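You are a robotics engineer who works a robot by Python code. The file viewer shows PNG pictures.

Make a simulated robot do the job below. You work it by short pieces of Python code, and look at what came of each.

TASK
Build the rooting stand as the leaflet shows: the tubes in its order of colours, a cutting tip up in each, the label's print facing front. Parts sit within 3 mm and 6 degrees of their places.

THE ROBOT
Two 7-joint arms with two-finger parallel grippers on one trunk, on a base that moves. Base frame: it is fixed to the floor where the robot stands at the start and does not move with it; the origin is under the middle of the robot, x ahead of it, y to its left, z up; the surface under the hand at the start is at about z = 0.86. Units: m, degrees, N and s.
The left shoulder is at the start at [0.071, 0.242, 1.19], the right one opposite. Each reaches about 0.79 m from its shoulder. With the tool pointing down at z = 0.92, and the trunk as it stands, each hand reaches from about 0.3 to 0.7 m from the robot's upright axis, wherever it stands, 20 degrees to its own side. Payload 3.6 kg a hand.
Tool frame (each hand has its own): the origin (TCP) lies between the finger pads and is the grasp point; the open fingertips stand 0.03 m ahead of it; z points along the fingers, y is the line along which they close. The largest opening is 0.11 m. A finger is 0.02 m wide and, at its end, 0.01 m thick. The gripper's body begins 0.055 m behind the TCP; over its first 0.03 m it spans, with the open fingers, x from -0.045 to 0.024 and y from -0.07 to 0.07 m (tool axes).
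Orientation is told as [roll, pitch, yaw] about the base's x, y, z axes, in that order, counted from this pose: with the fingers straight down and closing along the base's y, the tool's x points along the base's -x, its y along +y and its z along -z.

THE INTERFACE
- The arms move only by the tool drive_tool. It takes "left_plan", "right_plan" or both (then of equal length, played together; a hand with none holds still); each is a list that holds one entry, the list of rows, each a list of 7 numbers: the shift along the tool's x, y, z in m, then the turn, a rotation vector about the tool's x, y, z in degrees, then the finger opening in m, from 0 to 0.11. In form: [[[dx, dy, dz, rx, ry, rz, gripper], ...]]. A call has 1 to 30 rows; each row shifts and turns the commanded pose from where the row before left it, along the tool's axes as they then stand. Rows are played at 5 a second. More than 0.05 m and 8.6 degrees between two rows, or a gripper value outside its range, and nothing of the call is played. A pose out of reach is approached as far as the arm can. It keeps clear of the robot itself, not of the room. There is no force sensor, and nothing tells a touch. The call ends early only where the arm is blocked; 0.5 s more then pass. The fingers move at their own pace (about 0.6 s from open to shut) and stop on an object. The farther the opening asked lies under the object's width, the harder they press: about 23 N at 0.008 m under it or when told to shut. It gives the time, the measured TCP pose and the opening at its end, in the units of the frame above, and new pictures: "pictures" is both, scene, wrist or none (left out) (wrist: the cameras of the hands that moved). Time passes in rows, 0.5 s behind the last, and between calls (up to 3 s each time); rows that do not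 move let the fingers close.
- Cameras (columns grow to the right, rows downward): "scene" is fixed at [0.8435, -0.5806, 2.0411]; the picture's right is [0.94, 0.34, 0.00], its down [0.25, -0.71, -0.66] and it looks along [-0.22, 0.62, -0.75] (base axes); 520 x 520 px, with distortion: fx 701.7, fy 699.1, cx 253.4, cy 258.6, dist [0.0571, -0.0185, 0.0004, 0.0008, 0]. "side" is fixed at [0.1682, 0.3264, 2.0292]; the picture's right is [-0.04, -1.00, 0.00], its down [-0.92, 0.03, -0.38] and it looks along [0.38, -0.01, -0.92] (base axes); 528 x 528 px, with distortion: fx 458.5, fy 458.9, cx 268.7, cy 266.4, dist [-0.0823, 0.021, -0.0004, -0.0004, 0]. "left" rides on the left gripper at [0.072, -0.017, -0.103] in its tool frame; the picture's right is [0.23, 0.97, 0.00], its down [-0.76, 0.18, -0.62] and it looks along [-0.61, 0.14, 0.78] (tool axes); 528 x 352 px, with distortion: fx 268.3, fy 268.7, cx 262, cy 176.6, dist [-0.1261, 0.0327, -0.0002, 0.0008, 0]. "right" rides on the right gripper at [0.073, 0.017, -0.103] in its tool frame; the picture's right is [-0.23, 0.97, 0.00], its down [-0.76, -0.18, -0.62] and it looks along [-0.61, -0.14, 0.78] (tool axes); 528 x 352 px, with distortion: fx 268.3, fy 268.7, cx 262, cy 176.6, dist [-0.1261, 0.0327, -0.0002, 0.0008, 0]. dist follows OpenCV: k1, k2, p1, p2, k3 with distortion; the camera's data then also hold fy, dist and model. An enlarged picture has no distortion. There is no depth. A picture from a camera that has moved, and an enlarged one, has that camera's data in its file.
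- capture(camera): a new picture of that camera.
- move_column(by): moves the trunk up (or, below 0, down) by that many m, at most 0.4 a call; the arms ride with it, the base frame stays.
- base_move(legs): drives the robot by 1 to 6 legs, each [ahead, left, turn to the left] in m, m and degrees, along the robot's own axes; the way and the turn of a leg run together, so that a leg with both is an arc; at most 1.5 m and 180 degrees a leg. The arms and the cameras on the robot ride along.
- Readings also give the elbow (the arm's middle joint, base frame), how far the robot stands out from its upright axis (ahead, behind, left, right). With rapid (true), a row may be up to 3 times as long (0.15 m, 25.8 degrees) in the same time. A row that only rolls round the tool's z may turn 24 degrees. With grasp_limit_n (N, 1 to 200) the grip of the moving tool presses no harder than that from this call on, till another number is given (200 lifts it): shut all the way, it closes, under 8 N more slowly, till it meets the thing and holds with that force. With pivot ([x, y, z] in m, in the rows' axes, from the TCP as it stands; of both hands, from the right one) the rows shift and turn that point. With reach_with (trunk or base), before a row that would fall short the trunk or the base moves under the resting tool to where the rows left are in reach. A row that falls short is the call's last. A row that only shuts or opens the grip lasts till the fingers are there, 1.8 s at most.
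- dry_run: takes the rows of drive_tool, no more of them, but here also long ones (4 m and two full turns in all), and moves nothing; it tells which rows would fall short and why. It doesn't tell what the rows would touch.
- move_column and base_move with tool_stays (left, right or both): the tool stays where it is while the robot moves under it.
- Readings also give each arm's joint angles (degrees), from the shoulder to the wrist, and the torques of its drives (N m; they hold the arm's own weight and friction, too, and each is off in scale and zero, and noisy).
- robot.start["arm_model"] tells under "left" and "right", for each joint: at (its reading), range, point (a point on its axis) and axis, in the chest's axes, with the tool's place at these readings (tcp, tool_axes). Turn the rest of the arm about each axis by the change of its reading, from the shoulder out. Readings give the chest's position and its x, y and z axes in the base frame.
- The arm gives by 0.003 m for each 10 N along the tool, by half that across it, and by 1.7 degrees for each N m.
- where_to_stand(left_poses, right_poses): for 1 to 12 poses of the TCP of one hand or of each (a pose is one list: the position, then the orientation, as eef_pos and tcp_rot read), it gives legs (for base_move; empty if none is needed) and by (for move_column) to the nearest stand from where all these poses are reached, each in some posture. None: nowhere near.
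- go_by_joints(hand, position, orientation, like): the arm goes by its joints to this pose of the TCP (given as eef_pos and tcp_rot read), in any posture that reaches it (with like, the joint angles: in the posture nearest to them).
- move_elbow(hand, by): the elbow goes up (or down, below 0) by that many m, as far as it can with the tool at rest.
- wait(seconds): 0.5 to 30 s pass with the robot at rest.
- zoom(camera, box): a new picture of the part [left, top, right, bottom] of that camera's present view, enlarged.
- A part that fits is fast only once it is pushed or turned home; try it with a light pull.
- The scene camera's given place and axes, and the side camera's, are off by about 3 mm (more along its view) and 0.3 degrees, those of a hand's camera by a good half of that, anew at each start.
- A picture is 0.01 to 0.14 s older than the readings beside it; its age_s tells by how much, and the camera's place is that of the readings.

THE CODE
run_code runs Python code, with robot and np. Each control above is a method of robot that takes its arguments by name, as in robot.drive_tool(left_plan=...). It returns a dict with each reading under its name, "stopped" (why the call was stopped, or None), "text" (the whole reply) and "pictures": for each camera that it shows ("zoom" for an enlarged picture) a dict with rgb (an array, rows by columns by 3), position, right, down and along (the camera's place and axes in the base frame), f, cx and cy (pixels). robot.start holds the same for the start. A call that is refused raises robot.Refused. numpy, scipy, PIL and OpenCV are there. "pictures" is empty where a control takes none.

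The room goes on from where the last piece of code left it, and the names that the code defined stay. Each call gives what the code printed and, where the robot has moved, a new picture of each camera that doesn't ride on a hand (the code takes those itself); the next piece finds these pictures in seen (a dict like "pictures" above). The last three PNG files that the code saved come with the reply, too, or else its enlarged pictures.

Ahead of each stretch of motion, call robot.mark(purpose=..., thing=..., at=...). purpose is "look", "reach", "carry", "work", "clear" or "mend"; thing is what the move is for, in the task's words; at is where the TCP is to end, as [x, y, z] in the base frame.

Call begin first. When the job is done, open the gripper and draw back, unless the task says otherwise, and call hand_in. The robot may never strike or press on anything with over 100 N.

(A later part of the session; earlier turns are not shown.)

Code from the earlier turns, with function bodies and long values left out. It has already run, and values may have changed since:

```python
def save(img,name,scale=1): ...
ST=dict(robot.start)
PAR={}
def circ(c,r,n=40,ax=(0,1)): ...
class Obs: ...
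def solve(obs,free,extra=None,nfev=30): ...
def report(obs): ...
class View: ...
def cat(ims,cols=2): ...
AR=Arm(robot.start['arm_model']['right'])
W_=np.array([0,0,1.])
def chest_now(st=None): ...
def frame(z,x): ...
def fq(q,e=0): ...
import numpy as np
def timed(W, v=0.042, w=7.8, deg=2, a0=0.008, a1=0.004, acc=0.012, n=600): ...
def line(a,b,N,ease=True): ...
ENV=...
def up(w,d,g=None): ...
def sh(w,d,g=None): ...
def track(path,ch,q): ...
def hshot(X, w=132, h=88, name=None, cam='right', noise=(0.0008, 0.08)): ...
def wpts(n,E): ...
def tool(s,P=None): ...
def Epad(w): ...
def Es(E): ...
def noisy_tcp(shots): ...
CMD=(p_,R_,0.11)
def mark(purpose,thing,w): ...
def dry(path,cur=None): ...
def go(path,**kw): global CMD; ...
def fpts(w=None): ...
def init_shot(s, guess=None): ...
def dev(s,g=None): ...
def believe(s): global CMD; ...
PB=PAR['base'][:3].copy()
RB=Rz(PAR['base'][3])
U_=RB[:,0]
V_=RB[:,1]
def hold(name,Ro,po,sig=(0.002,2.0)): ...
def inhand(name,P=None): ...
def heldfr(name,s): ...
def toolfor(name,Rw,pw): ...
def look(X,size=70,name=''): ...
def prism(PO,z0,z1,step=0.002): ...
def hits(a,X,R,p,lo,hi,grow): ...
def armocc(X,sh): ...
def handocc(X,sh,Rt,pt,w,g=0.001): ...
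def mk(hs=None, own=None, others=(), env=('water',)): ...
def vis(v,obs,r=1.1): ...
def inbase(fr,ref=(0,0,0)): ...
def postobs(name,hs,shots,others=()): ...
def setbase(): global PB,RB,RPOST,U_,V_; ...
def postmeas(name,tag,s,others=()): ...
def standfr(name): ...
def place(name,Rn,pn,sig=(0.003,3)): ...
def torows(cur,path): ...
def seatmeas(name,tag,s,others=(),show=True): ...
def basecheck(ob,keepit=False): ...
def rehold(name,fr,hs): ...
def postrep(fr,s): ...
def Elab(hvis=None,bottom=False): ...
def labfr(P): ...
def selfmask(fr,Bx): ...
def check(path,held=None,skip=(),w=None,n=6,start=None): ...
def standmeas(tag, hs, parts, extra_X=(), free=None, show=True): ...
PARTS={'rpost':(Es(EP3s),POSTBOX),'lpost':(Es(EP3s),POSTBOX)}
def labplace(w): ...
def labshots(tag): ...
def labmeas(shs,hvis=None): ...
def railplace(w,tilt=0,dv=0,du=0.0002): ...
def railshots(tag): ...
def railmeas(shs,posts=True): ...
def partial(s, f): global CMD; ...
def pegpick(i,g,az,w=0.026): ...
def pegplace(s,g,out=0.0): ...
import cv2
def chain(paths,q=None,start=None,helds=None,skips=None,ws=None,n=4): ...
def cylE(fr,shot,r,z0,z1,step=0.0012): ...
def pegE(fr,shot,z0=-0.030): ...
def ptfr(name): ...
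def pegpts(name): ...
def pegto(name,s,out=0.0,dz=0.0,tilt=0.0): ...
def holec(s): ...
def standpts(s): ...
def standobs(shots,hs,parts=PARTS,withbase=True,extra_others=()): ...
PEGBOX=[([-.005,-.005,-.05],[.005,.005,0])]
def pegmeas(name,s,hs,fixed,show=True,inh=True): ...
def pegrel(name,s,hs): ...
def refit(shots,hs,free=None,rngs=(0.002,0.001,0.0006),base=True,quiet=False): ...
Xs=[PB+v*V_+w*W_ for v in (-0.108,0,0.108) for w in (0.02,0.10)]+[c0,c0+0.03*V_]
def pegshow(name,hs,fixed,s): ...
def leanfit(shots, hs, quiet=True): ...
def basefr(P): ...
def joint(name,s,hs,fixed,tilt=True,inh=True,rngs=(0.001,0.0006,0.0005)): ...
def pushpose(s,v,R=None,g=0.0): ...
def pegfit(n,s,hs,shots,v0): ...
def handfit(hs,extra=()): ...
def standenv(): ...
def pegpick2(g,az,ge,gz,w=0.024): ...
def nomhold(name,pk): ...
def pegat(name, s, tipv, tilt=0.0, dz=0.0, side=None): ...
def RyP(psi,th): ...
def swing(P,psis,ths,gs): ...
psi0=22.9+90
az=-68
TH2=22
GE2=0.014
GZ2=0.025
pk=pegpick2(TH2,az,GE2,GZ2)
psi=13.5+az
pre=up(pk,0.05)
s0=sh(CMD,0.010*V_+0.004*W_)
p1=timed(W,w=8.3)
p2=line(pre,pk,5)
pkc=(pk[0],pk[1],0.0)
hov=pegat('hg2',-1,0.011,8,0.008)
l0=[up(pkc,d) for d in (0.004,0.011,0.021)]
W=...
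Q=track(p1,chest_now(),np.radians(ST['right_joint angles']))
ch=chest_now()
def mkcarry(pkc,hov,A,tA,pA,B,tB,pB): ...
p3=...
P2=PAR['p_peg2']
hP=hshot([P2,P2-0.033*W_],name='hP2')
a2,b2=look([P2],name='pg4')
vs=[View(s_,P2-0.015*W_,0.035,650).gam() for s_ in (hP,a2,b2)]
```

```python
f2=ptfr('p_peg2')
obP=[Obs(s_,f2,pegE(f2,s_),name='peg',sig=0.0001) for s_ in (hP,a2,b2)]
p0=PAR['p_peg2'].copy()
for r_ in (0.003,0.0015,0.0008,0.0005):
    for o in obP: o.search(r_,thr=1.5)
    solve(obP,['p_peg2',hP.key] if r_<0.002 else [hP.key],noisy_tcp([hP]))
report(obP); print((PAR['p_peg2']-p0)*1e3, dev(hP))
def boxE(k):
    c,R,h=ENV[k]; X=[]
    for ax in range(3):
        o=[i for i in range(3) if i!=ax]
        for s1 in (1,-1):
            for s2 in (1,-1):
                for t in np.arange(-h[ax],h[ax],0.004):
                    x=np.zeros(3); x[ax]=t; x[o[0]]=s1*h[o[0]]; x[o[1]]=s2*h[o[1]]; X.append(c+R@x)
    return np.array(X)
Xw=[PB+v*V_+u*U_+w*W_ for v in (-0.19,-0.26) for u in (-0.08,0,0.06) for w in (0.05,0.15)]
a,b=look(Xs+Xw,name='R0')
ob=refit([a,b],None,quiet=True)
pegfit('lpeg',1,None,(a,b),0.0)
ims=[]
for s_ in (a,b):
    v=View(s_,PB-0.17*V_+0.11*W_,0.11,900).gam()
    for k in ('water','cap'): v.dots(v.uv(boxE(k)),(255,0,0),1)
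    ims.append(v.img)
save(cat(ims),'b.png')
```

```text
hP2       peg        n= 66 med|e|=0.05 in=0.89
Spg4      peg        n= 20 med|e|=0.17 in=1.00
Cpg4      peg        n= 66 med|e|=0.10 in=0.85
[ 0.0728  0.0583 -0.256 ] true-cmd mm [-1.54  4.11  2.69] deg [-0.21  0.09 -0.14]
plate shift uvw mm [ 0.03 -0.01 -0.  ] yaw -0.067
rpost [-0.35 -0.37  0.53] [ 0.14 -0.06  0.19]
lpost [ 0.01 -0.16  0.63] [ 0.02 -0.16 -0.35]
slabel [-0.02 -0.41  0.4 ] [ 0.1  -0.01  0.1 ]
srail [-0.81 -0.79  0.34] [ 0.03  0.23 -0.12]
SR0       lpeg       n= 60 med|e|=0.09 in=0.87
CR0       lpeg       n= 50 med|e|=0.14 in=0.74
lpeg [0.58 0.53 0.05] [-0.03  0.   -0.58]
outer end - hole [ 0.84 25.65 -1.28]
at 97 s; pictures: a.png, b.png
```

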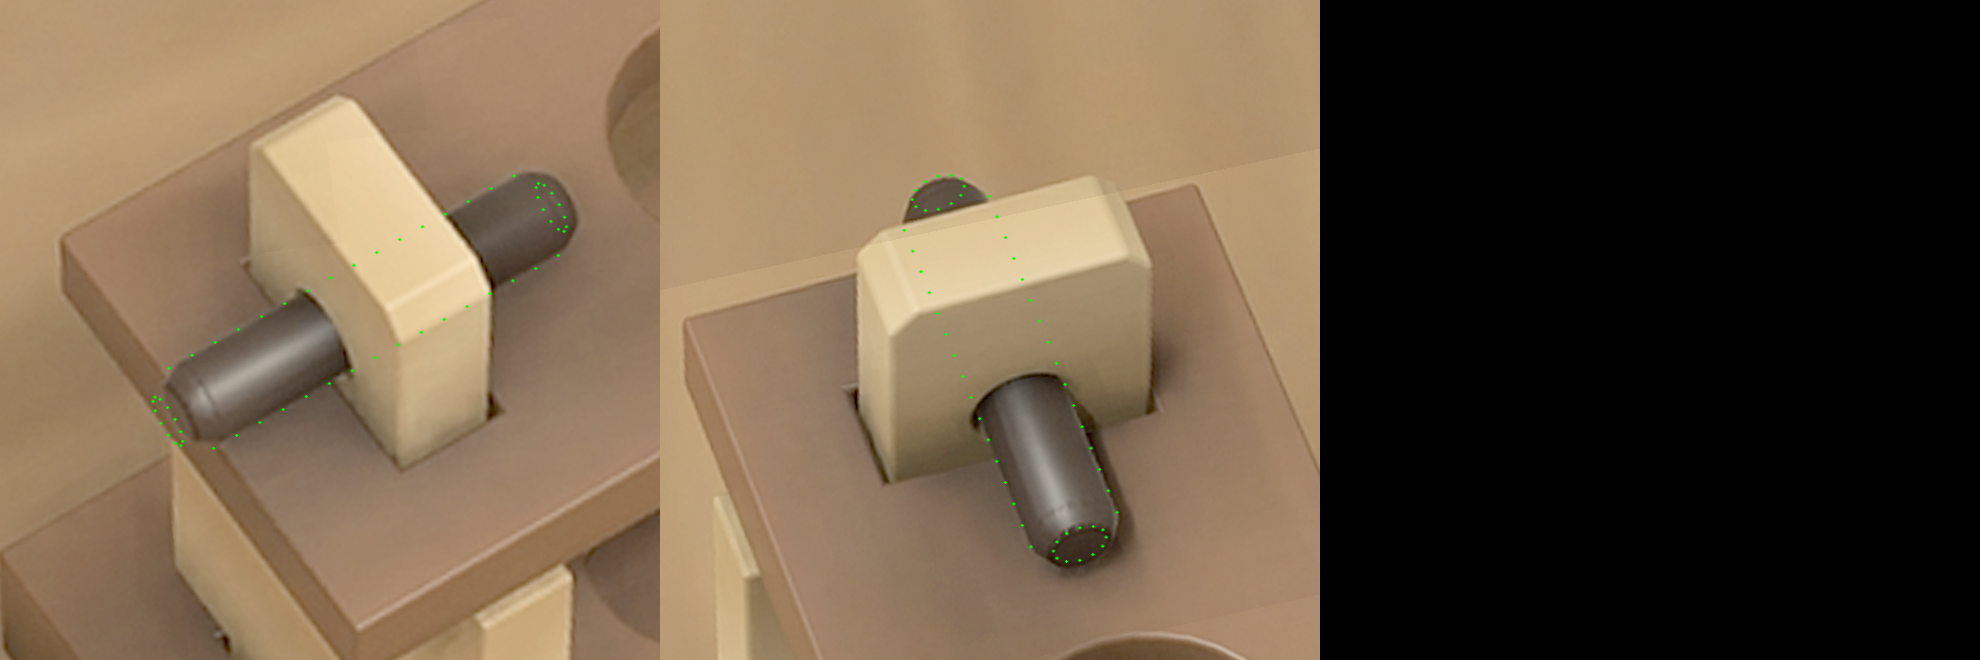

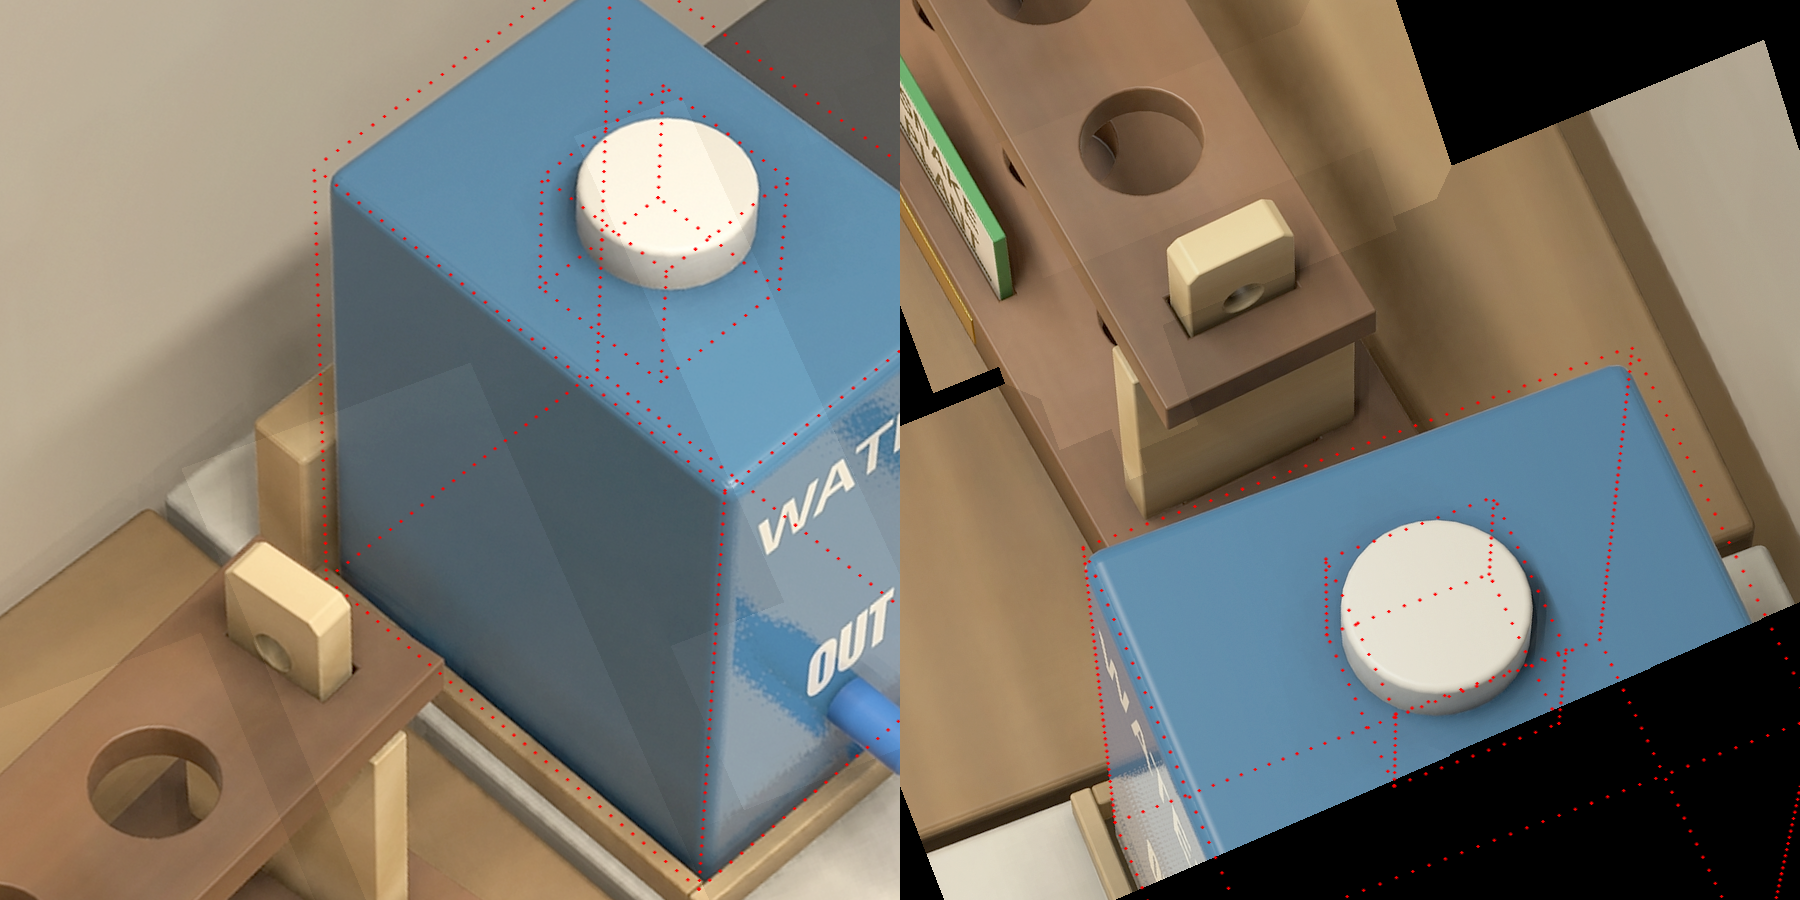

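```python
SAVE={n:PAR[n].copy() for n in list(PARTS)+['base']}
partial(hP,0.7)
pk=pegpick2(TH2,az,GE2,GZ2,0.022)
p2=line(CMD,pk,6); check(p2,skip=('peg2',))
mark('reach','peg',pk)
go(p2); print(ST['right_elbow'])
P2=PAR['p_peg2']
hQ=hshot([P2,P2-0.033*W_],name='hQ3'); init_shot(hQ)
a2,b2=look([P2],name='pg5')
o=Obs(hQ,f2,pegE(f2,hQ),name='peg',sig=0.0001)
for r_ in (0.002,0.0015,0.0008,0.0005):
    o.search(r_,thr=1.5); solve([o],[hQ.key],noisy_tcp([hQ]))
report([o]); print(dev(hQ)); Rt,pt=tool(hQ)
print('grip pt in tool',((P2-GE2*W_-pt)@Rt*1e3).round(2))
vs=[View(s_,P2-0.010*W_,0.03,650).gam() for s_ in (hQ,a2,b2)]
w_=ST['right_width']/2+0.0006
FC=np.array([[x,s*w_,0.0303] for x in (-0.0093,0.0093) for s in (1,-1)])
for x in vs: x.dots(x.uv(np.array([P2,P2-0.033*W_])),(255,0,0),2); x.dots(x.uv(FC@Rt.T+pt),(255,255,0),2)
save(cat([x.img for x in vs],3),'a.png')
```

```text
rows 6 | clear: finger/pegblock 7@5, finger/tray 24@5, small/stickA 25@5, small/tray 25@5, finger/stickA 29@5, finger/table 30@5
   joints: min margin 16 (J6, row 0), max err 0.0000, end [  98   17 -129   97 -119  144  151] m=17
t=98.5 stopped=None w=0.0223 reading-cmd mm [ 0.3 -1.1 -0.7] deg [-0.23 -0.03  0.02] q [96.6, 18.2, -127.8, 96.6, -121.7, 146.9, 149.6] tau [13.96, 0.55, 4.73, 0.55, 0.23, 0.49, -0.02] chest z 1.1905
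[0.46, 0.2149, 1.165]
hQ3       peg        n= 65 med|e|=0.06 in=0.94
true-cmd mm [-0.24  0.14 -0.33] deg [-0.32 -0.06 -0.06]
grip pt in tool [ 0.27 -0.16 25.12]
at 99 s; pictures: scene, side, a.png
```

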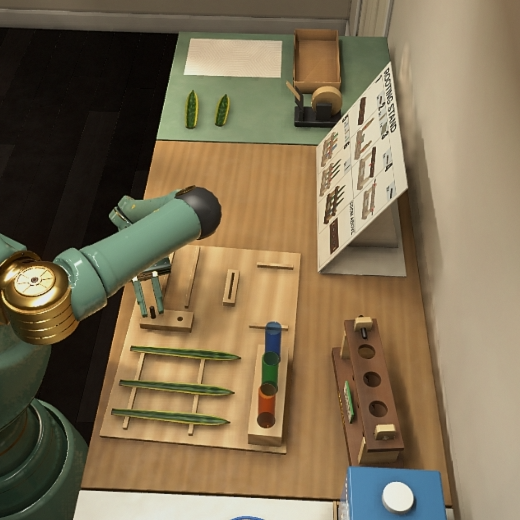

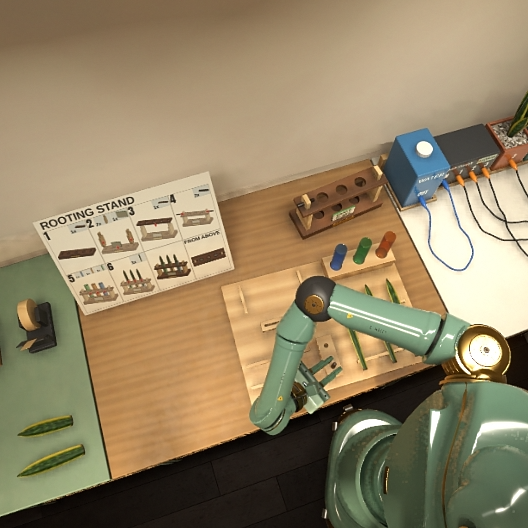

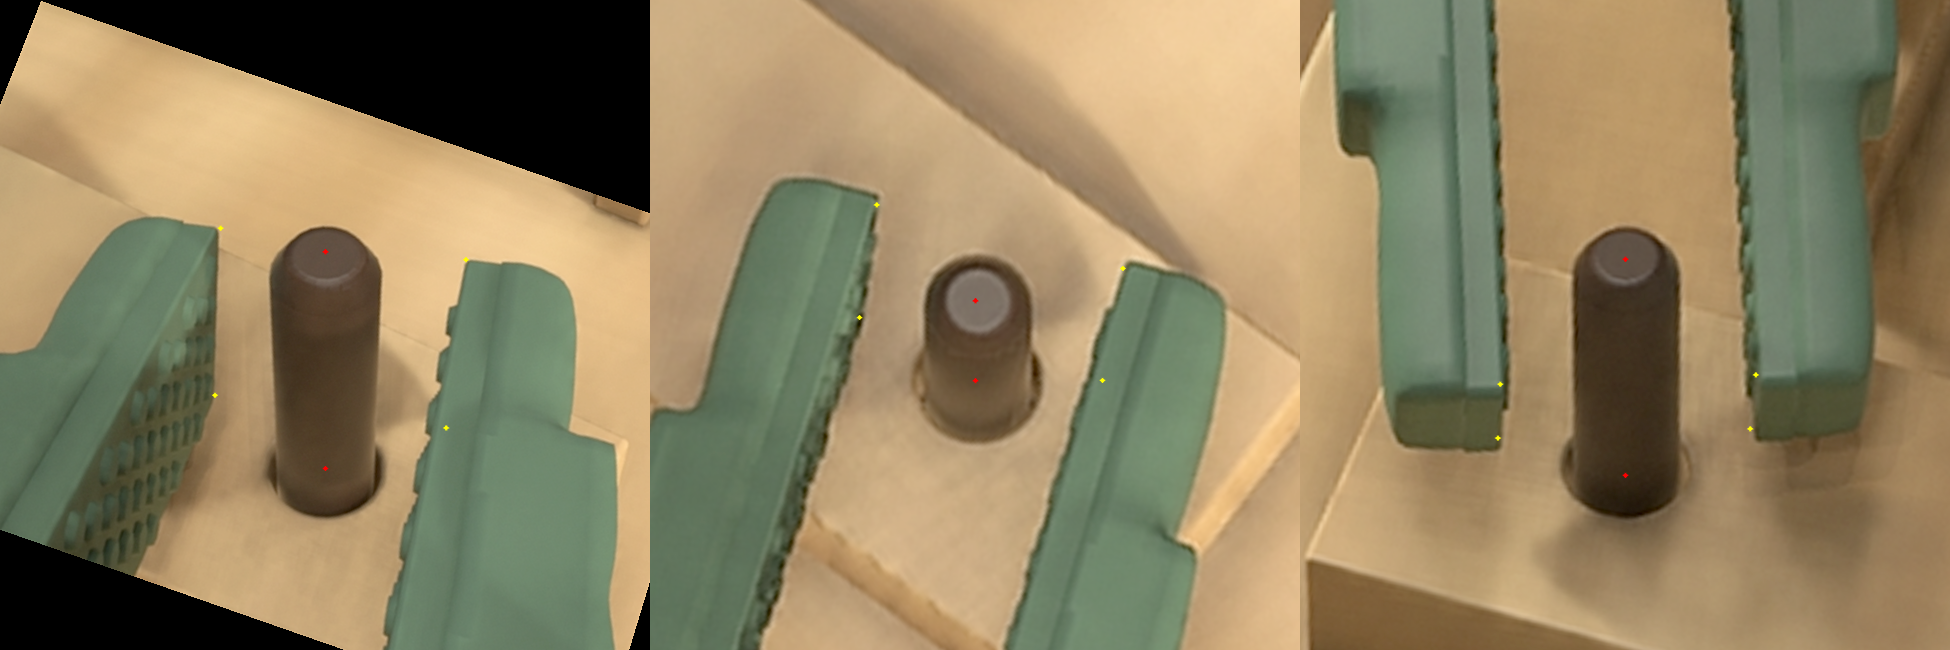

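```python
pkc=(CMD[0],CMD[1],0.0)
mark('reach','peg',pkc)
go([pkc])
Rpg=frame(W_,Rt[:,2]); po=Rt.T@(P2-pt)+np.array([0.0004,0,-0.0006]); po[1]=-0.0003
hold('hg2',Rt.T@Rpg,po,sig=(0.001,1.5)); ENV.pop('peg2',None)
hov=pegat('hg2',-1,0.014,8,0.028)
l0=[up(pkc,d) for d in (0.004,0.011,0.021)]
W=[l0[-1],up(pkc,0.05)]+swing([pkc[0]+[0.05,0.04,0.11],np.array([0.62,0.15,1.10])],[-45,-50],[60,98],[0,0])+[sh(hov,0.06*W_+0.025*V_-0.01*U_),up(hov,0.025),hov]
p3=l0+timed(W,a0=0.016)
check(p3,held=pegpts('hg2'),w=0.01,skip=('pegblock','tray','table')); print(dry(p3))
```

```text
t=99.4 stopped=None w=0.0086 reading-cmd mm [-0.2 -1.  -0.6] deg [-0.12  0.   -0.09] q [96.6, 18.3, -127.6, 96.7, -121.8, 146.8, 149.8] tau [13.3, -0.57, 4.67, 0.08, 0.3, 0.38, -0.02] chest z 1.1905
rows 27 | clear: held/rpostt 11@26, finger/water 13@26, held/water 18@26, small/stickA 28@0, held/srail 29@26, finger/stickA 33@0
   joints: min margin 18 (J3, row 2), max err 0.0000, end [  76  100  -69   39 -112  115   48] m=37
every row is in reach
at 99 s; pictures: scene, side
```

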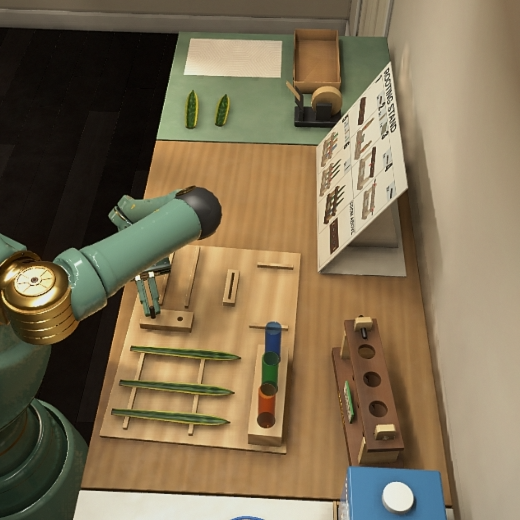

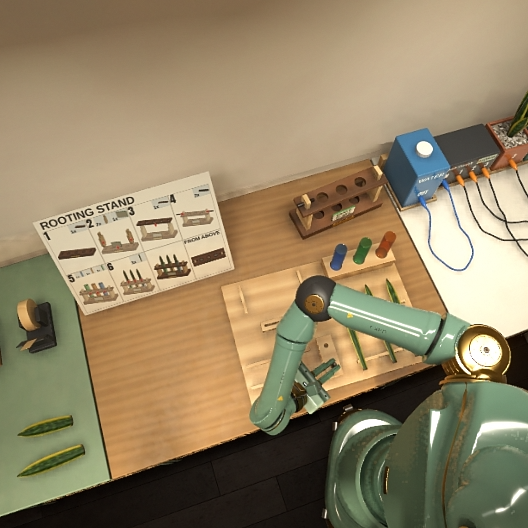

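```python
mark('carry','peg',hov)
go(p3); print(ST['right_elbow'])
hA=hshot(standpts(-1),name='hA2'); init_shot(hA)
c0=holec(-1)-0.025*V_+0.015*W_
aA,bA=look([c0,c0+0.04*V_,c0-0.04*V_,c0-0.09*W_],name='A2')
obS,obG=pegmeas('hg2',-1,hA,(aA,bA),show=False)
def pegshow2(name,hs,fixed,at,half=0.045):
    fr=heldfr(name,hs); ims=[]
    for s_ in list(fixed)+[hs]:
        v=View(s_,at,half,660).gam(0.6); v.model(fr,np.vstack([cylE(fr,s_,0.005,-0.048,-0.002,0.003),circ([0,0,-0.05],0.003,12),circ([0,0,0],0.003,12)]),(0,255,0),0.9); vis(v,obS,0.8); ims.append(v.img)
    save(cat(ims,3),'a.png')
pegshow2('hg2',hA,(aA,bA),c0,0.06)
```

```text
t=105.2 stopped=None w=0.0086 reading-cmd mm [ 0.1 -1.  -0.3] deg [-0.1  -0.01 -0.32] q [102.5, 99.1, -81.1, 39.4, -129.1, 122.2, 45.1] tau [1.43, -1.02, 4.2, 1.71, -0.08, -0.06, 0.04] chest z 1.1894
[0.6252, -0.1522, 1.1912]
true-cmd mm [ 0.35 -2.37 -0.03] deg [-0.11 -0.11 -0.43]
hA2       rpost      n= 12 med|e|=0.05 in=1.00
hA2       srail      n= 35 med|e|=0.13 in=1.00
hA2       base       n= 34 med|e|=0.13 in=0.94
hA2       peg        n= 28 med|e|=0.04 in=0.96
SA2       peg        n= 37 med|e|=0.10 in=0.78
true-cmd mm [ 0.34 -2.36 -0.06] deg [-0.11 -0.11 -0.44] | in hand [-1.05  0.03 -0.05] [-0.39 -0.89 -0.99]
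held end - hole (uvw) [ -0.44 -64.82  35.  ] free end [ -0.98 -15.22  28.7 ] axis deg u,w 0.63 7.23
at 105 s; pictures: scene, side, a.png
```

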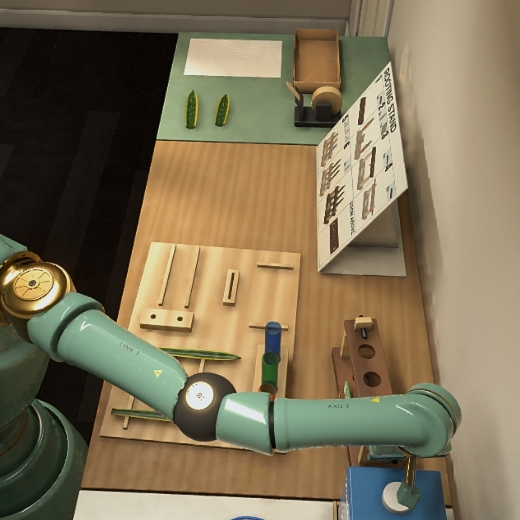

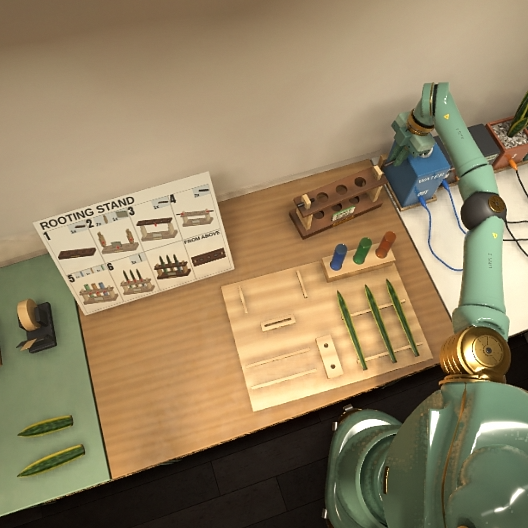

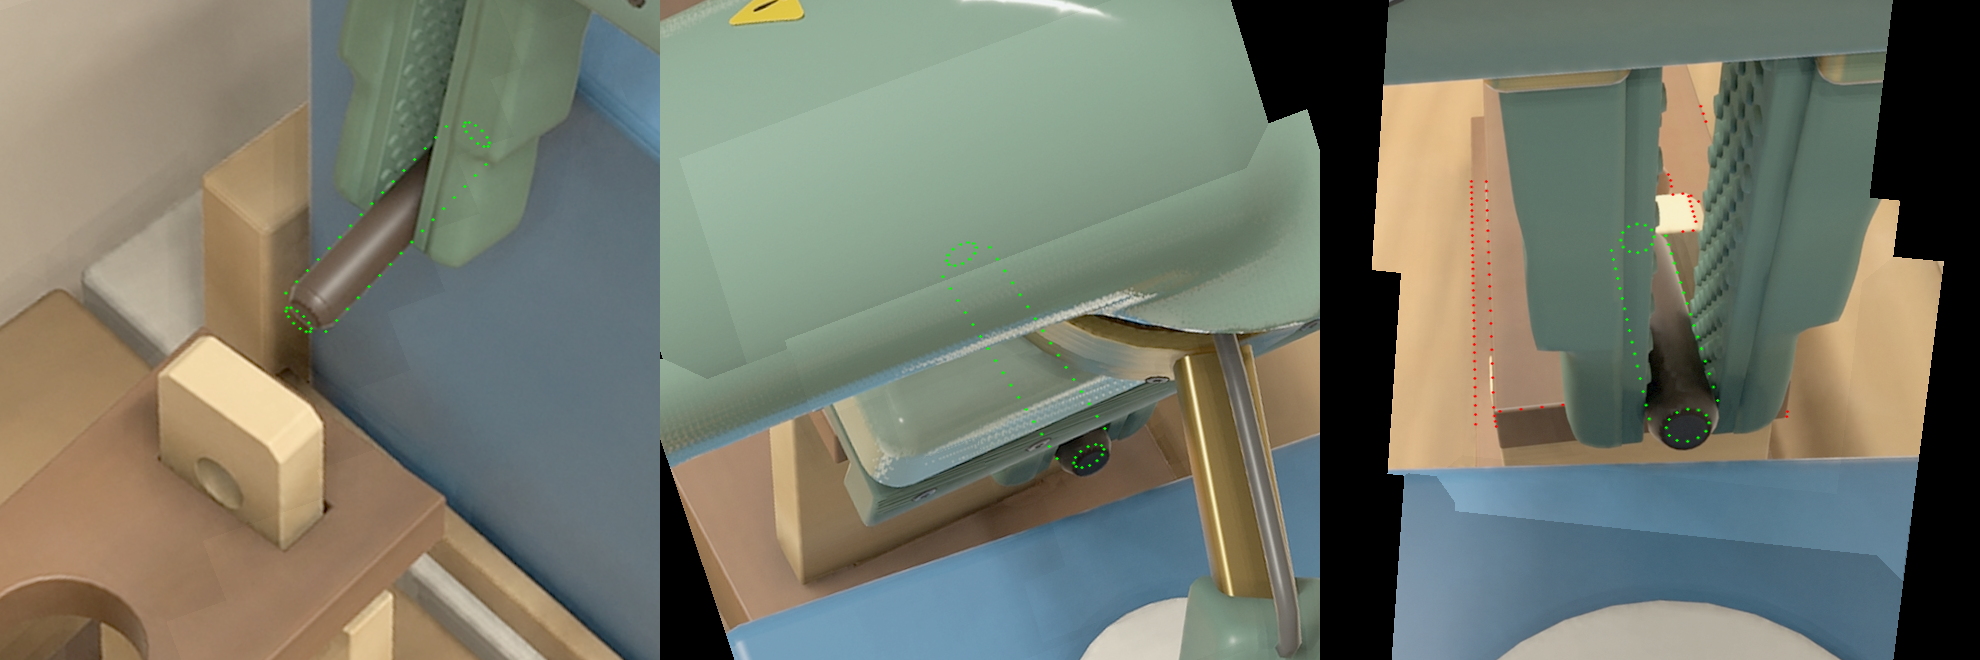

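```python
def pegmeas2(name,s,hs,side,scene,inh=True,usescene=True,post=False,tip=True):
    fr=heldfr(name,hs); oth=[(standfr(n),PARTS[n][1]) for n in PARTS]
    obS=standobs([hs],hs,extra_others=[(fr,PEGBOX)])
    for r_ in (0.002,0.0012,0.0007,0.0005):
        obG=[Obs(hs,fr,np.vstack([cylE(fr,hs,0.0049,-0.047,-0.003),circ([0,0,0],0.0031,20)]),name='peg',sig=0.00015,mask=mk(hs,None,oth)),
             Obs(side,fr,np.vstack([cylE(fr,side,0.0049,-0.047,-0.003)]+([circ([0,0,-0.05],0.0031,20)] if tip else [])),name='peg',sig=0.00015,mask=mk(hs,None,oth))]
        if usescene: obG.append(Obs(scene,fr,circ([0,0,0],0.0031,20),name='peg',sig=0.0002))
        for o in obG+obS: o.search(r_,thr=1.2)
        solve(obG+obS,[hs.key]+([name] if inh else []),noisy_tcp([hs]))
    report(obS+obG); print(dev(hs),'| in hand',(PAR[name][:3]*1e3).round(2),np.degrees(PAR[name][3:]).round(2)); pegrel(name,s,hs)
    return obS,obG
obS,obG=pegmeas2('hg2',-1,hA,aA,bA)
pegshow2('hg2',hA,(aA,bA),holec(-1)-0.04*V_+0.032*W_,0.032)
```

```text
hA2       rpost      n= 12 med|e|=0.05 in=1.00
hA2       srail      n= 35 med|e|=0.12 in=0.97
hA2       base       n= 34 med|e|=0.13 in=0.94
hA2       peg        n= 28 med|e|=0.05 in=0.96
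SA2       peg        n= 66 med|e|=0.12 in=0.97
CA2       peg        n= 19 med|e|=0.25 in=0.79
true-cmd mm [ 0.29 -2.58 -0.11] deg [-0.04 -0.1  -0.47] | in hand [ 0.26  0.52 -1.6 ] [0.08 1.59 0.4 ]
held end - hole (uvw) [ -1.4  -66.73  36.72] free end [ -0.63 -17.44  28.33] axis deg u,w -0.88 9.61
at 105 s; pictures: a.png
```

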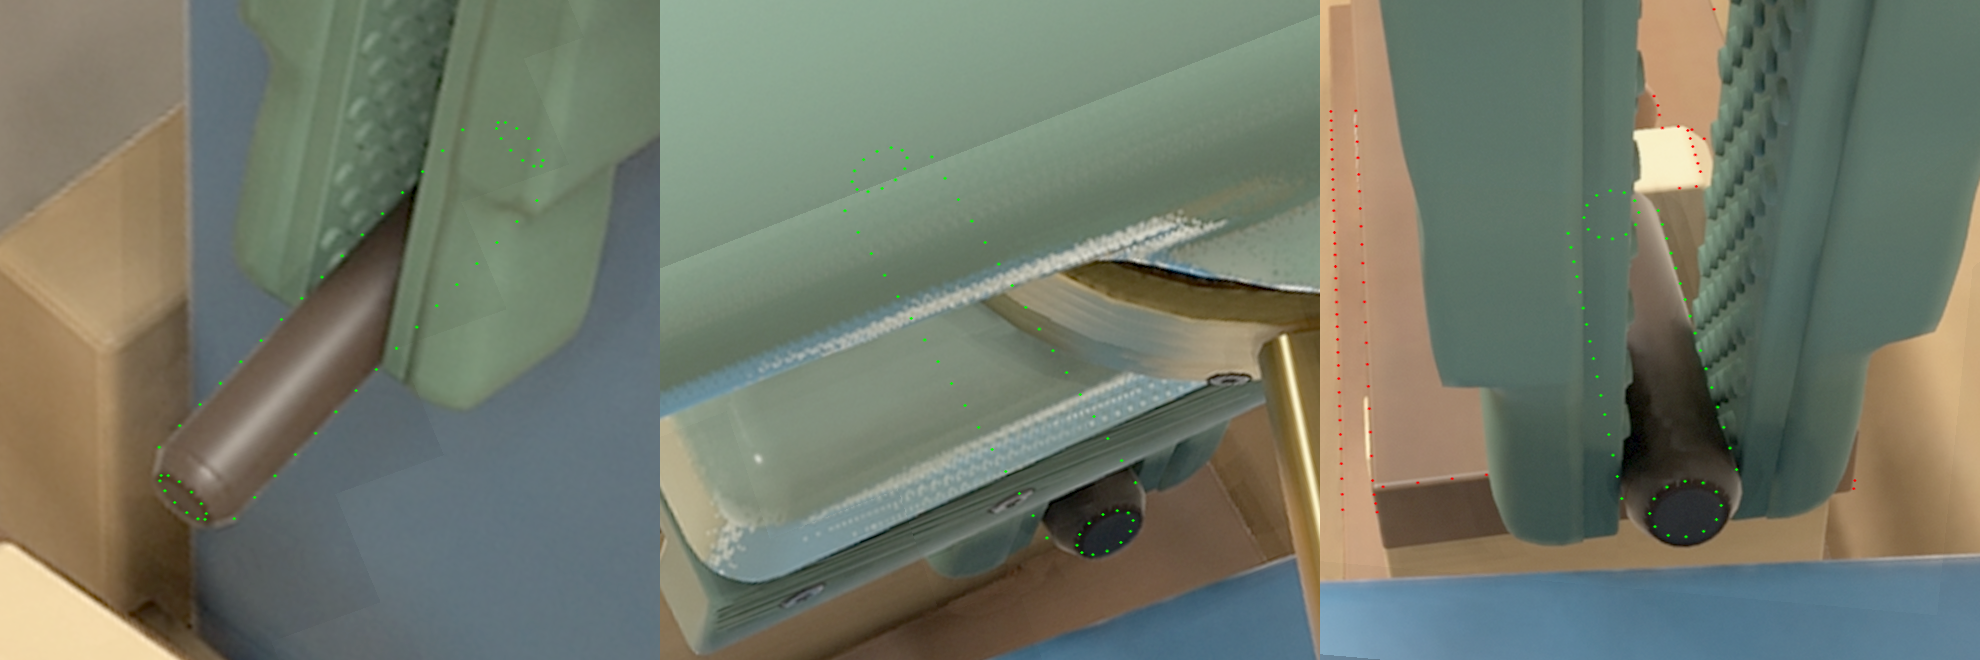

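```python
at=holec(-1)-0.04*V_+0.032*W_
vS=View(aA,at,0.032,660); vC=View(bA,at,0.032,660); vH=View(hA,at,0.032,660)
pts=[(aA,vS.xy((175,502)),-0.05,0.0002),(bA,vC.xy((448,533)),0.0,0.0002),(hA,vH.xy((365,511)),0.0,0.0001)]
fr=heldfr('hg2',hA)
def ptres(P):
    R,p=fr(P); r=[]
    for s_,xy,z,sg in pts:
        X=p+z*R[:,2]; r.append((s_.xy(X[None],P)[0]-np.ravel(xy))*np.linalg.norm(X-s_.Rp(P)[1])/sg)
    return np.concatenate(r+[noisy_tcp([hA])(P)])
PAR['hg2'][:]=0; oth=[(standfr(n),PARTS[n][1]) for n in PARTS]
for r_ in (0.001,0.0007,0.0005):
    obG=[Obs(s_,fr,cylE(fr,s_,0.0048,-0.046,-0.004),name='peg',sig=0.0002,mask=mk(hA,None,oth)) for s_ in (hA,aA)]
    for o in obG+obS: o.search(r_,thr=1.2)
    solve(obG+obS,[hA.key,'hg2'],ptres)
report(obG); print(ptres(PAR).round(1)); print(dev(hA),(PAR['hg2'][:3]*1e3).round(2),np.degrees(PAR['hg2'][3:]).round(2)); pegrel('hg2',-1,hA)
pegshow2('hg2',hA,(aA,bA),at,0.032)
```

```text
Traceback (most recent call last):
  File "code125", line 15, in <module>
    solve(obG+obS,[hA.key,'hg2'],ptres)
    ~~~~~^^^^^^^^^^^^^^^^^^^^^^^^^^^^^^
  File "code125", line 10, in ptres
    return np.concatenate(r+[noisy_tcp([hA])(P)])
           ~~~~~~~~~~~~~~^^^^^^^^^^^^^^^^^^^^^^^^
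ValueError: all the input arrays must have same number of dimensions, but the array at index 0 has 2 dimension(s) and the array at index 3 has 1 dimension(s)
at 105 s; pictures: none, as the robot has not moved
```

```python
def ptres(P):
    R,p=fr(P); r=[]
    for s_,xy,z,sg in pts:
        X=p+z*R[:,2]; o=s_.xy(X[None],P); o=o[0] if isinstance(o,tuple) else o
        r.append((np.ravel(o)-np.ravel(xy))*np.linalg.norm(X-s_.Rp(P)[1])/sg)
    return np.concatenate(r+[noisy_tcp([hA])(P)])
PAR['hg2'][:]=0
for r_ in (0.001,0.0007,0.0005):
    obG=[Obs(s_,fr,cylE(fr,s_,0.0048,-0.046,-0.004),name='peg',sig=0.0002,mask=mk(hA,None,oth)) for s_ in (hA,aA)]
    for o in obG+obS: o.search(r_,thr=1.2)
    solve(obG+obS,[hA.key,'hg2'],ptres)
report(obG); print(ptres(PAR).round(1)); print(dev(hA),(PAR['hg2'][:3]*1e3).round(2),np.degrees(PAR['hg2'][3:]).round(2)); pegrel('hg2',-1,hA)
pegshow2('hg2',hA,(aA,bA),at,0.032)
```

```text
hA2       peg        n= 15 med|e|=0.05 in=1.00
SA2       peg        n= 43 med|e|=0.07 in=1.00
[ 0.6  1.  -1.1 -1.2 -0.7 -0.7  0.3 -1.5  0.3  0.2 -1.  -1.1]
true-cmd mm [ 0.39 -2.52 -0.  ] deg [-0.09 -0.11 -0.43] [ 0.13  0.3  -0.57] [0.24 2.27 0.75]
held end - hole (uvw) [ -1.15 -66.39  36.03] free end [ -0.08 -17.22  27.02] axis deg u,w -1.23 10.33
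at 105 s; pictures: a.png
```

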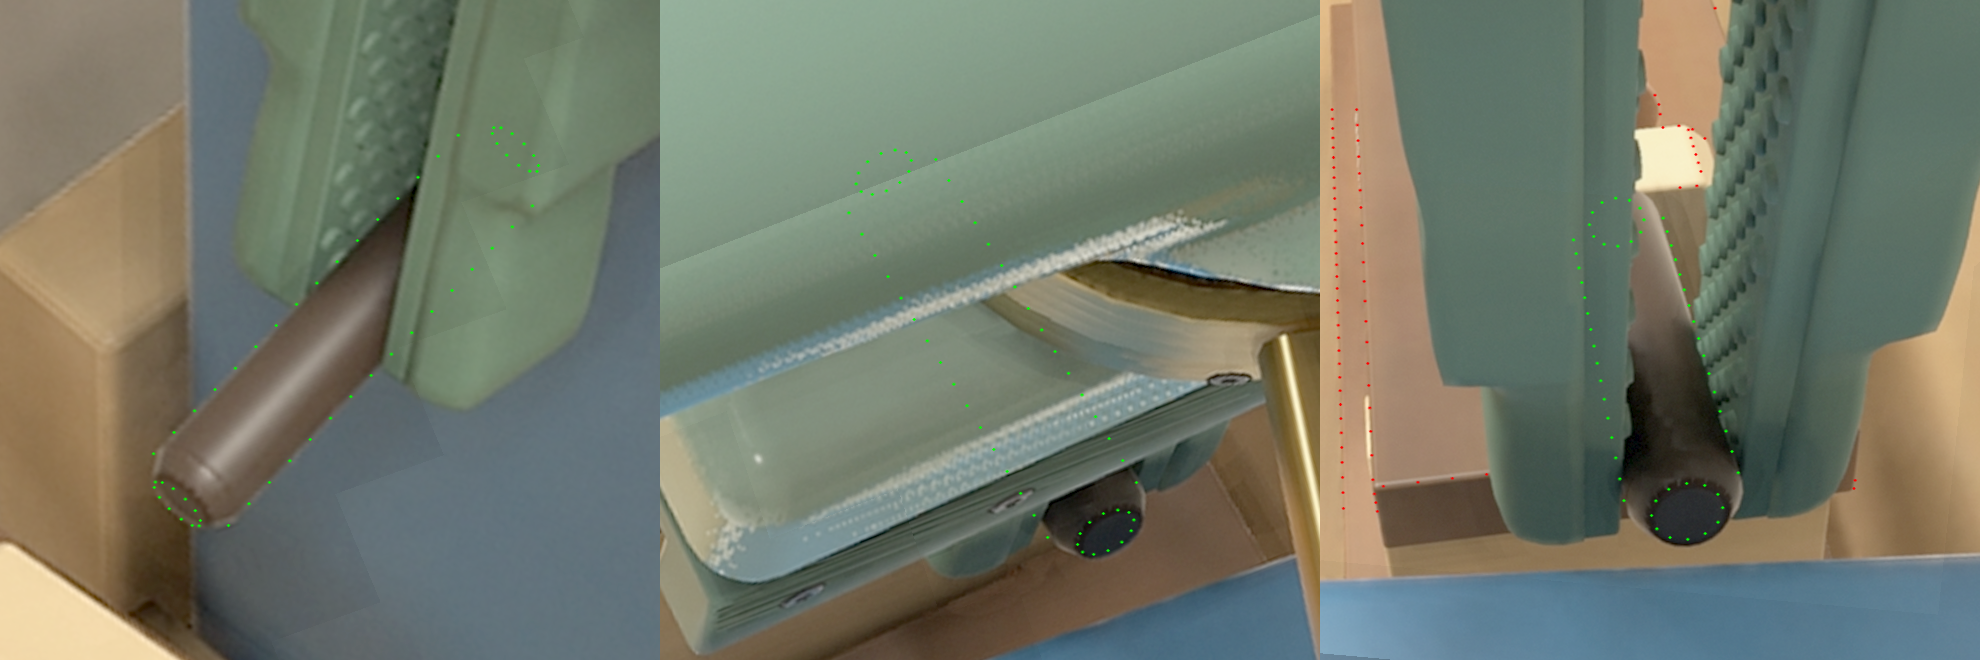

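```python
PAR['hg2'][:3]=np.array([-0.3,0.2,-0.4])*1e-3; PAR['hg2'][3:]=np.radians([0,1.0,0.05]); pegrel('hg2',-1,hA)
believe(hA)
m1=pegat('hg2',-1,0.0095,5,0.0015)
p4=timed([CMD,pegat('hg2',-1,0.012,7.5,0.014),m1],a0=0.005,a1=0.002,acc=0.005)
check(p4,held=pegpts('hg2'),w=0.01)
mark('carry','peg',m1)
go(p4)
hB=hshot(standpts(-1),name='hB2'); init_shot(hB)
c0=holec(-1)-0.025*V_
aB,bB=look([c0,c0+0.04*V_,c0-0.04*V_,c0-0.09*W_],name='B2')
obS,obG=pegmeas2('hg2',-1,hB,aB,bB,inh=False,usescene=False,tip=False)
pegshow2('hg2',hB,(aB,bB),c0,0.045)
```

```text
held end - hole (uvw) [ -0.87 -65.88  35.67] free end [ -0.44 -16.51  27.74] axis deg u,w -0.49 9.08
rows 6 | clear: held/srail 3@5, held/rpostt 5@5, finger/water 7@5, finger/srail 14@5, held/rpost 15@5, held/water 17@0
   joints: min margin 36 (J4, row 5), max err 0.0000, end [  95  100  -87   38 -109  112   47] m=36
t=106.7 stopped=None w=0.0086 reading-cmd mm [-1.1  1.5 -0.3] deg [-0.06  0.14  0.16] q [105.5, 99.0, -92.2, 37.2, -115.2, 115.2, 46.1] tau [1.67, -1.7, 4.21, 0.52, 0.18, 0.12, -0.04] chest z 1.1894
hB2       rpost      n= 11 med|e|=0.24 in=0.91
hB2       srail      n=  7 med|e|=0.15 in=1.00
hB2       peg        n=  3 med|e|=0.01 in=1.00
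SB2       peg        n= 19 med|e|=0.03 in=0.84
true-cmd mm [-0.94  3.86 -0.94] deg [-0.1   0.05  0.09] | in hand [-0.3  0.2 -0.4] [0.   1.   0.05]
held end - hole (uvw) [  0.61 -55.41   4.93] free end [ 0.53 -5.61  0.51] axis deg u,w 0.09 5.06
at 107 s; pictures: scene, side, a.png
```

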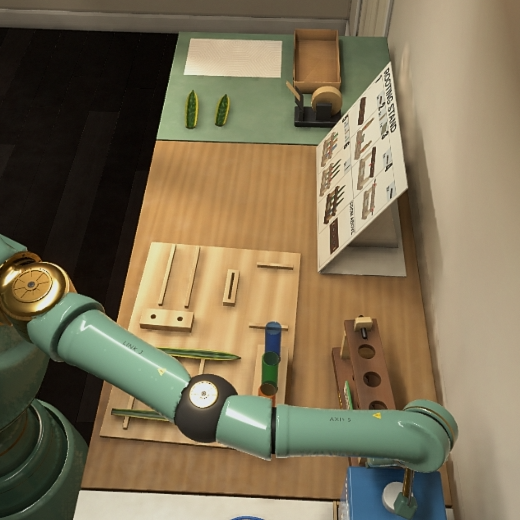

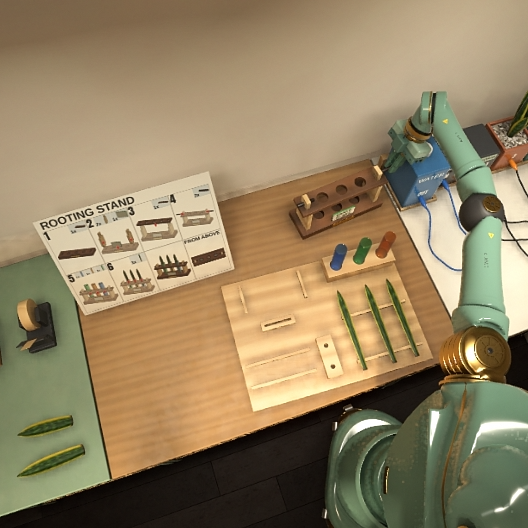

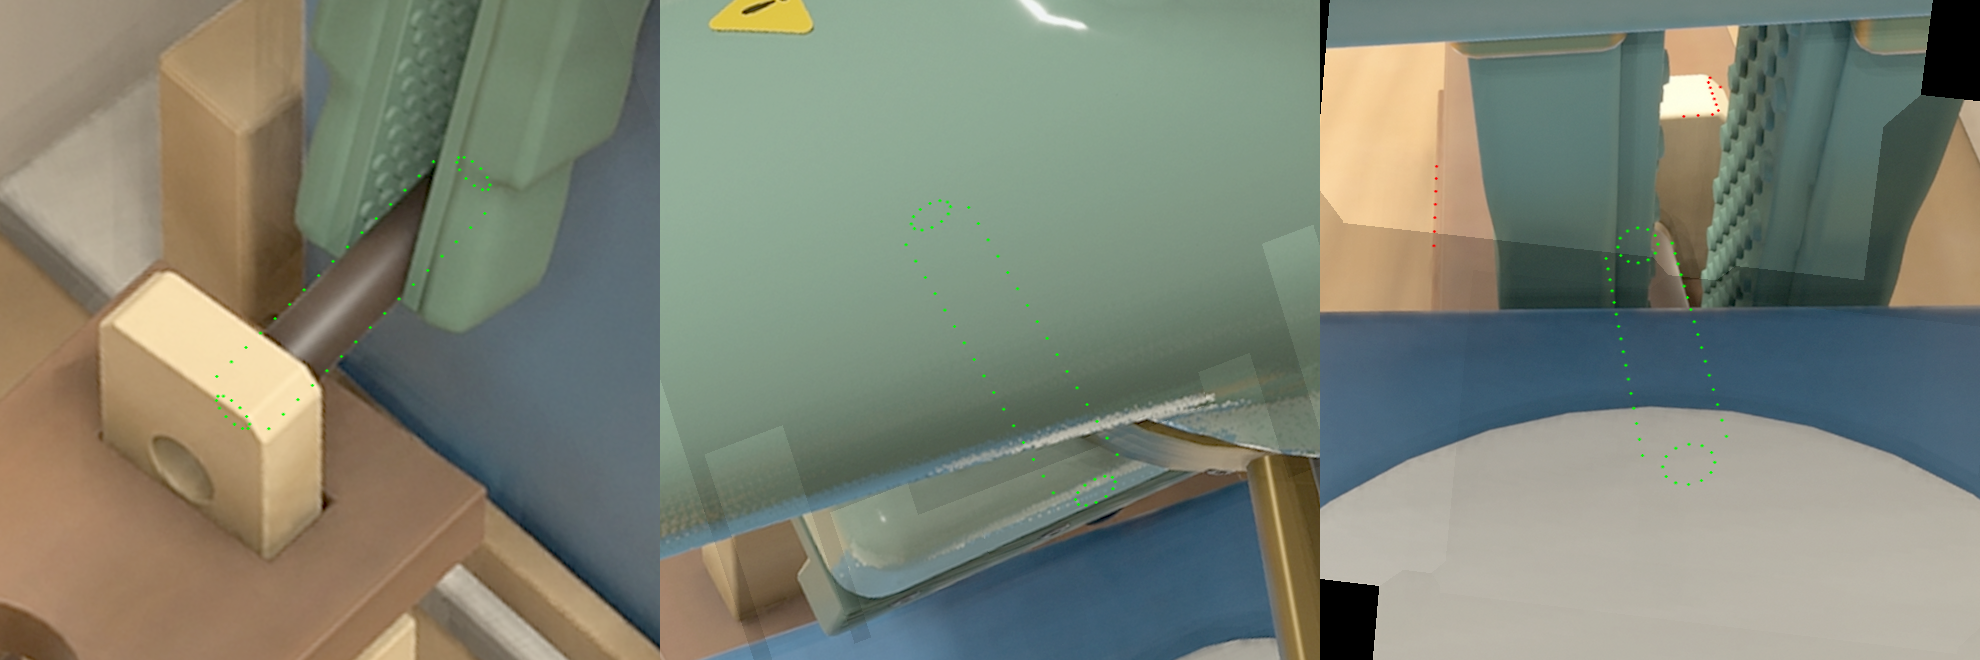

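```python
Rt,pt=tool(hB); w_=0.0086/2+0.0009
def fingE(w_):
    E=[]
    for s in (1,-1):
        for x in (0.0095,-0.0095):
            E+= [[x,s*w_,z,0,0,1] for z in np.arange(-0.03,0.0304,0.004)]
        E+=[[x,s*w_,0.0304,1,0,0] for x in np.arange(-0.0095,0.0096,0.0038)]
    return np.array(E)
ims=[]
for s_,h_ in ((aA,hA),(aB,hB)):
    R,p=tool(h_); v=View(s_,p+0.015*R[:,2],0.03,700).gam(0.6); v.model(lambda P:(R,p),fingE(w_),(255,255,0),1); ims.append(v.img)
full=cv2.resize(hB.full['rgb'],(1050,700),interpolation=cv2.INTER_CUBIC)
save(np.hstack(ims+[full]),'a.png',0.8)
```

```text
at 107 s; pictures: a.png
```

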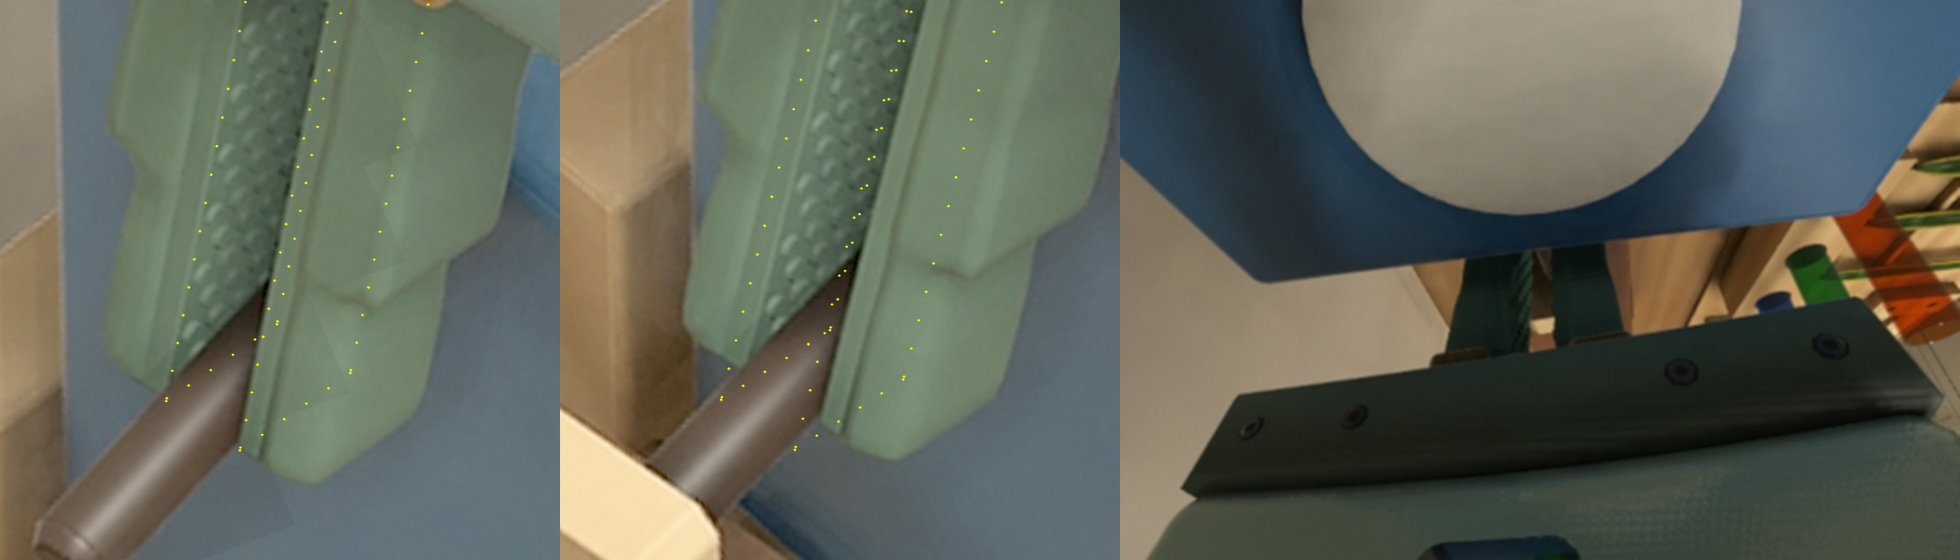

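```python
def xyof(s_,X,P):
    o=s_.xy(np.atleast_2d(X),P); o=o[0] if isinstance(o,tuple) else o; return np.ravel(o)
RA,pA=tool(hA); vA=View(aA,pA+0.015*RA[:,2],0.03,700)
for s in (1,-1): print(s,vA.uv((pA+RA@np.array([-0.0095,s*w_,0.0304]))[None]))
RB_,pB_=tool(hB); vB=View(aB,pB_+0.015*RB_[:,2],0.03,700); xyB=vB.xy((326,525))
sg=min((1,-1),key=lambda s:np.linalg.norm(vA.uv((pA+RA@np.array([-0.0095,s*w_,0.0304]))[None])[0]-[300,560])); FCORN=np.array([-0.0095,sg*w_,0.0303]); print(sg)
def cornres(hs,s_,xy,pt_):
    def f(P):
        R,p=tool(hs,P); X=p+R@pt_
        return np.concatenate([(xyof(s_,X,P)-np.ravel(xy))*np.linalg.norm(X-s_.Rp(P)[1])/0.0002,noisy_tcp([hs])(P)])
    return f
init_shot(hB); fr=heldfr('hg2',hB); ex=cornres(hB,aB,xyB,FCORN)
obS=standobs([hB],hB,extra_others=[(fr,PEGBOX)])
for r_ in (0.002,0.001,0.0006):
    obG=[Obs(aB,fr,cylE(fr,aB,0.0048,-0.046,-0.004),name='peg',sig=0.0002,mask=mk(hB,None,oth))]
    for o in obG+obS: o.search(r_,thr=1.2)
    solve(obG+obS,[hB.key],ex)
report(obS+obG); print(ex(PAR).round(1),dev(hB)); pegrel('hg2',-1,hB)
v=View(hB,holec(-1)-0.006*V_+0.008*W_,0.03,700).gam(0.6); vis(v,obS); v.model(standfr('rpost'),PARTS['rpost'][0](PAR) if callable(PARTS['rpost'][0]) else PARTS['rpost'][0],(0,0,255),1); v.model(fr,np.vstack([cylE(fr,hB,0.0048,-0.048,-0.002,0.002),circ([0,0,-0.048],0.0048,24)]),(0,255,0),1)
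v2=View(aB,holec(-1)-0.02*V_,0.03,700).gam(0.6); v2.model(fr,cylE(fr,aB,0.0048,-0.048,-0.002,0.002),(0,255,0),1); v2.model(lambda P:tool(hB),fingE(w_),(255,255,0),1)
save(cat([v.img,v2.img]),'a.png')
```

```text
1 [[299.3645 562.4669]]
-1 [[207.3139 500.7422]]
1
hB2       rpost      n= 10 med|e|=0.08 in=0.90
hB2       srail      n=  7 med|e|=0.30 in=0.57
hB2       base       n= 14 med|e|=0.14 in=1.00
SB2       peg        n= 41 med|e|=0.09 in=0.93
[-0.7  1.9  0.6 -1.   1.3 -0.2 -1.4 -1.5] true-cmd mm [-0.51  0.46  1.  ] deg [-0.08  0.    0.02]
held end - hole (uvw) [ -0.3  -58.72   6.87] free end [-0.32 -8.91  2.45] axis deg u,w 0.02 5.07
at 107 s; pictures: a.png
```

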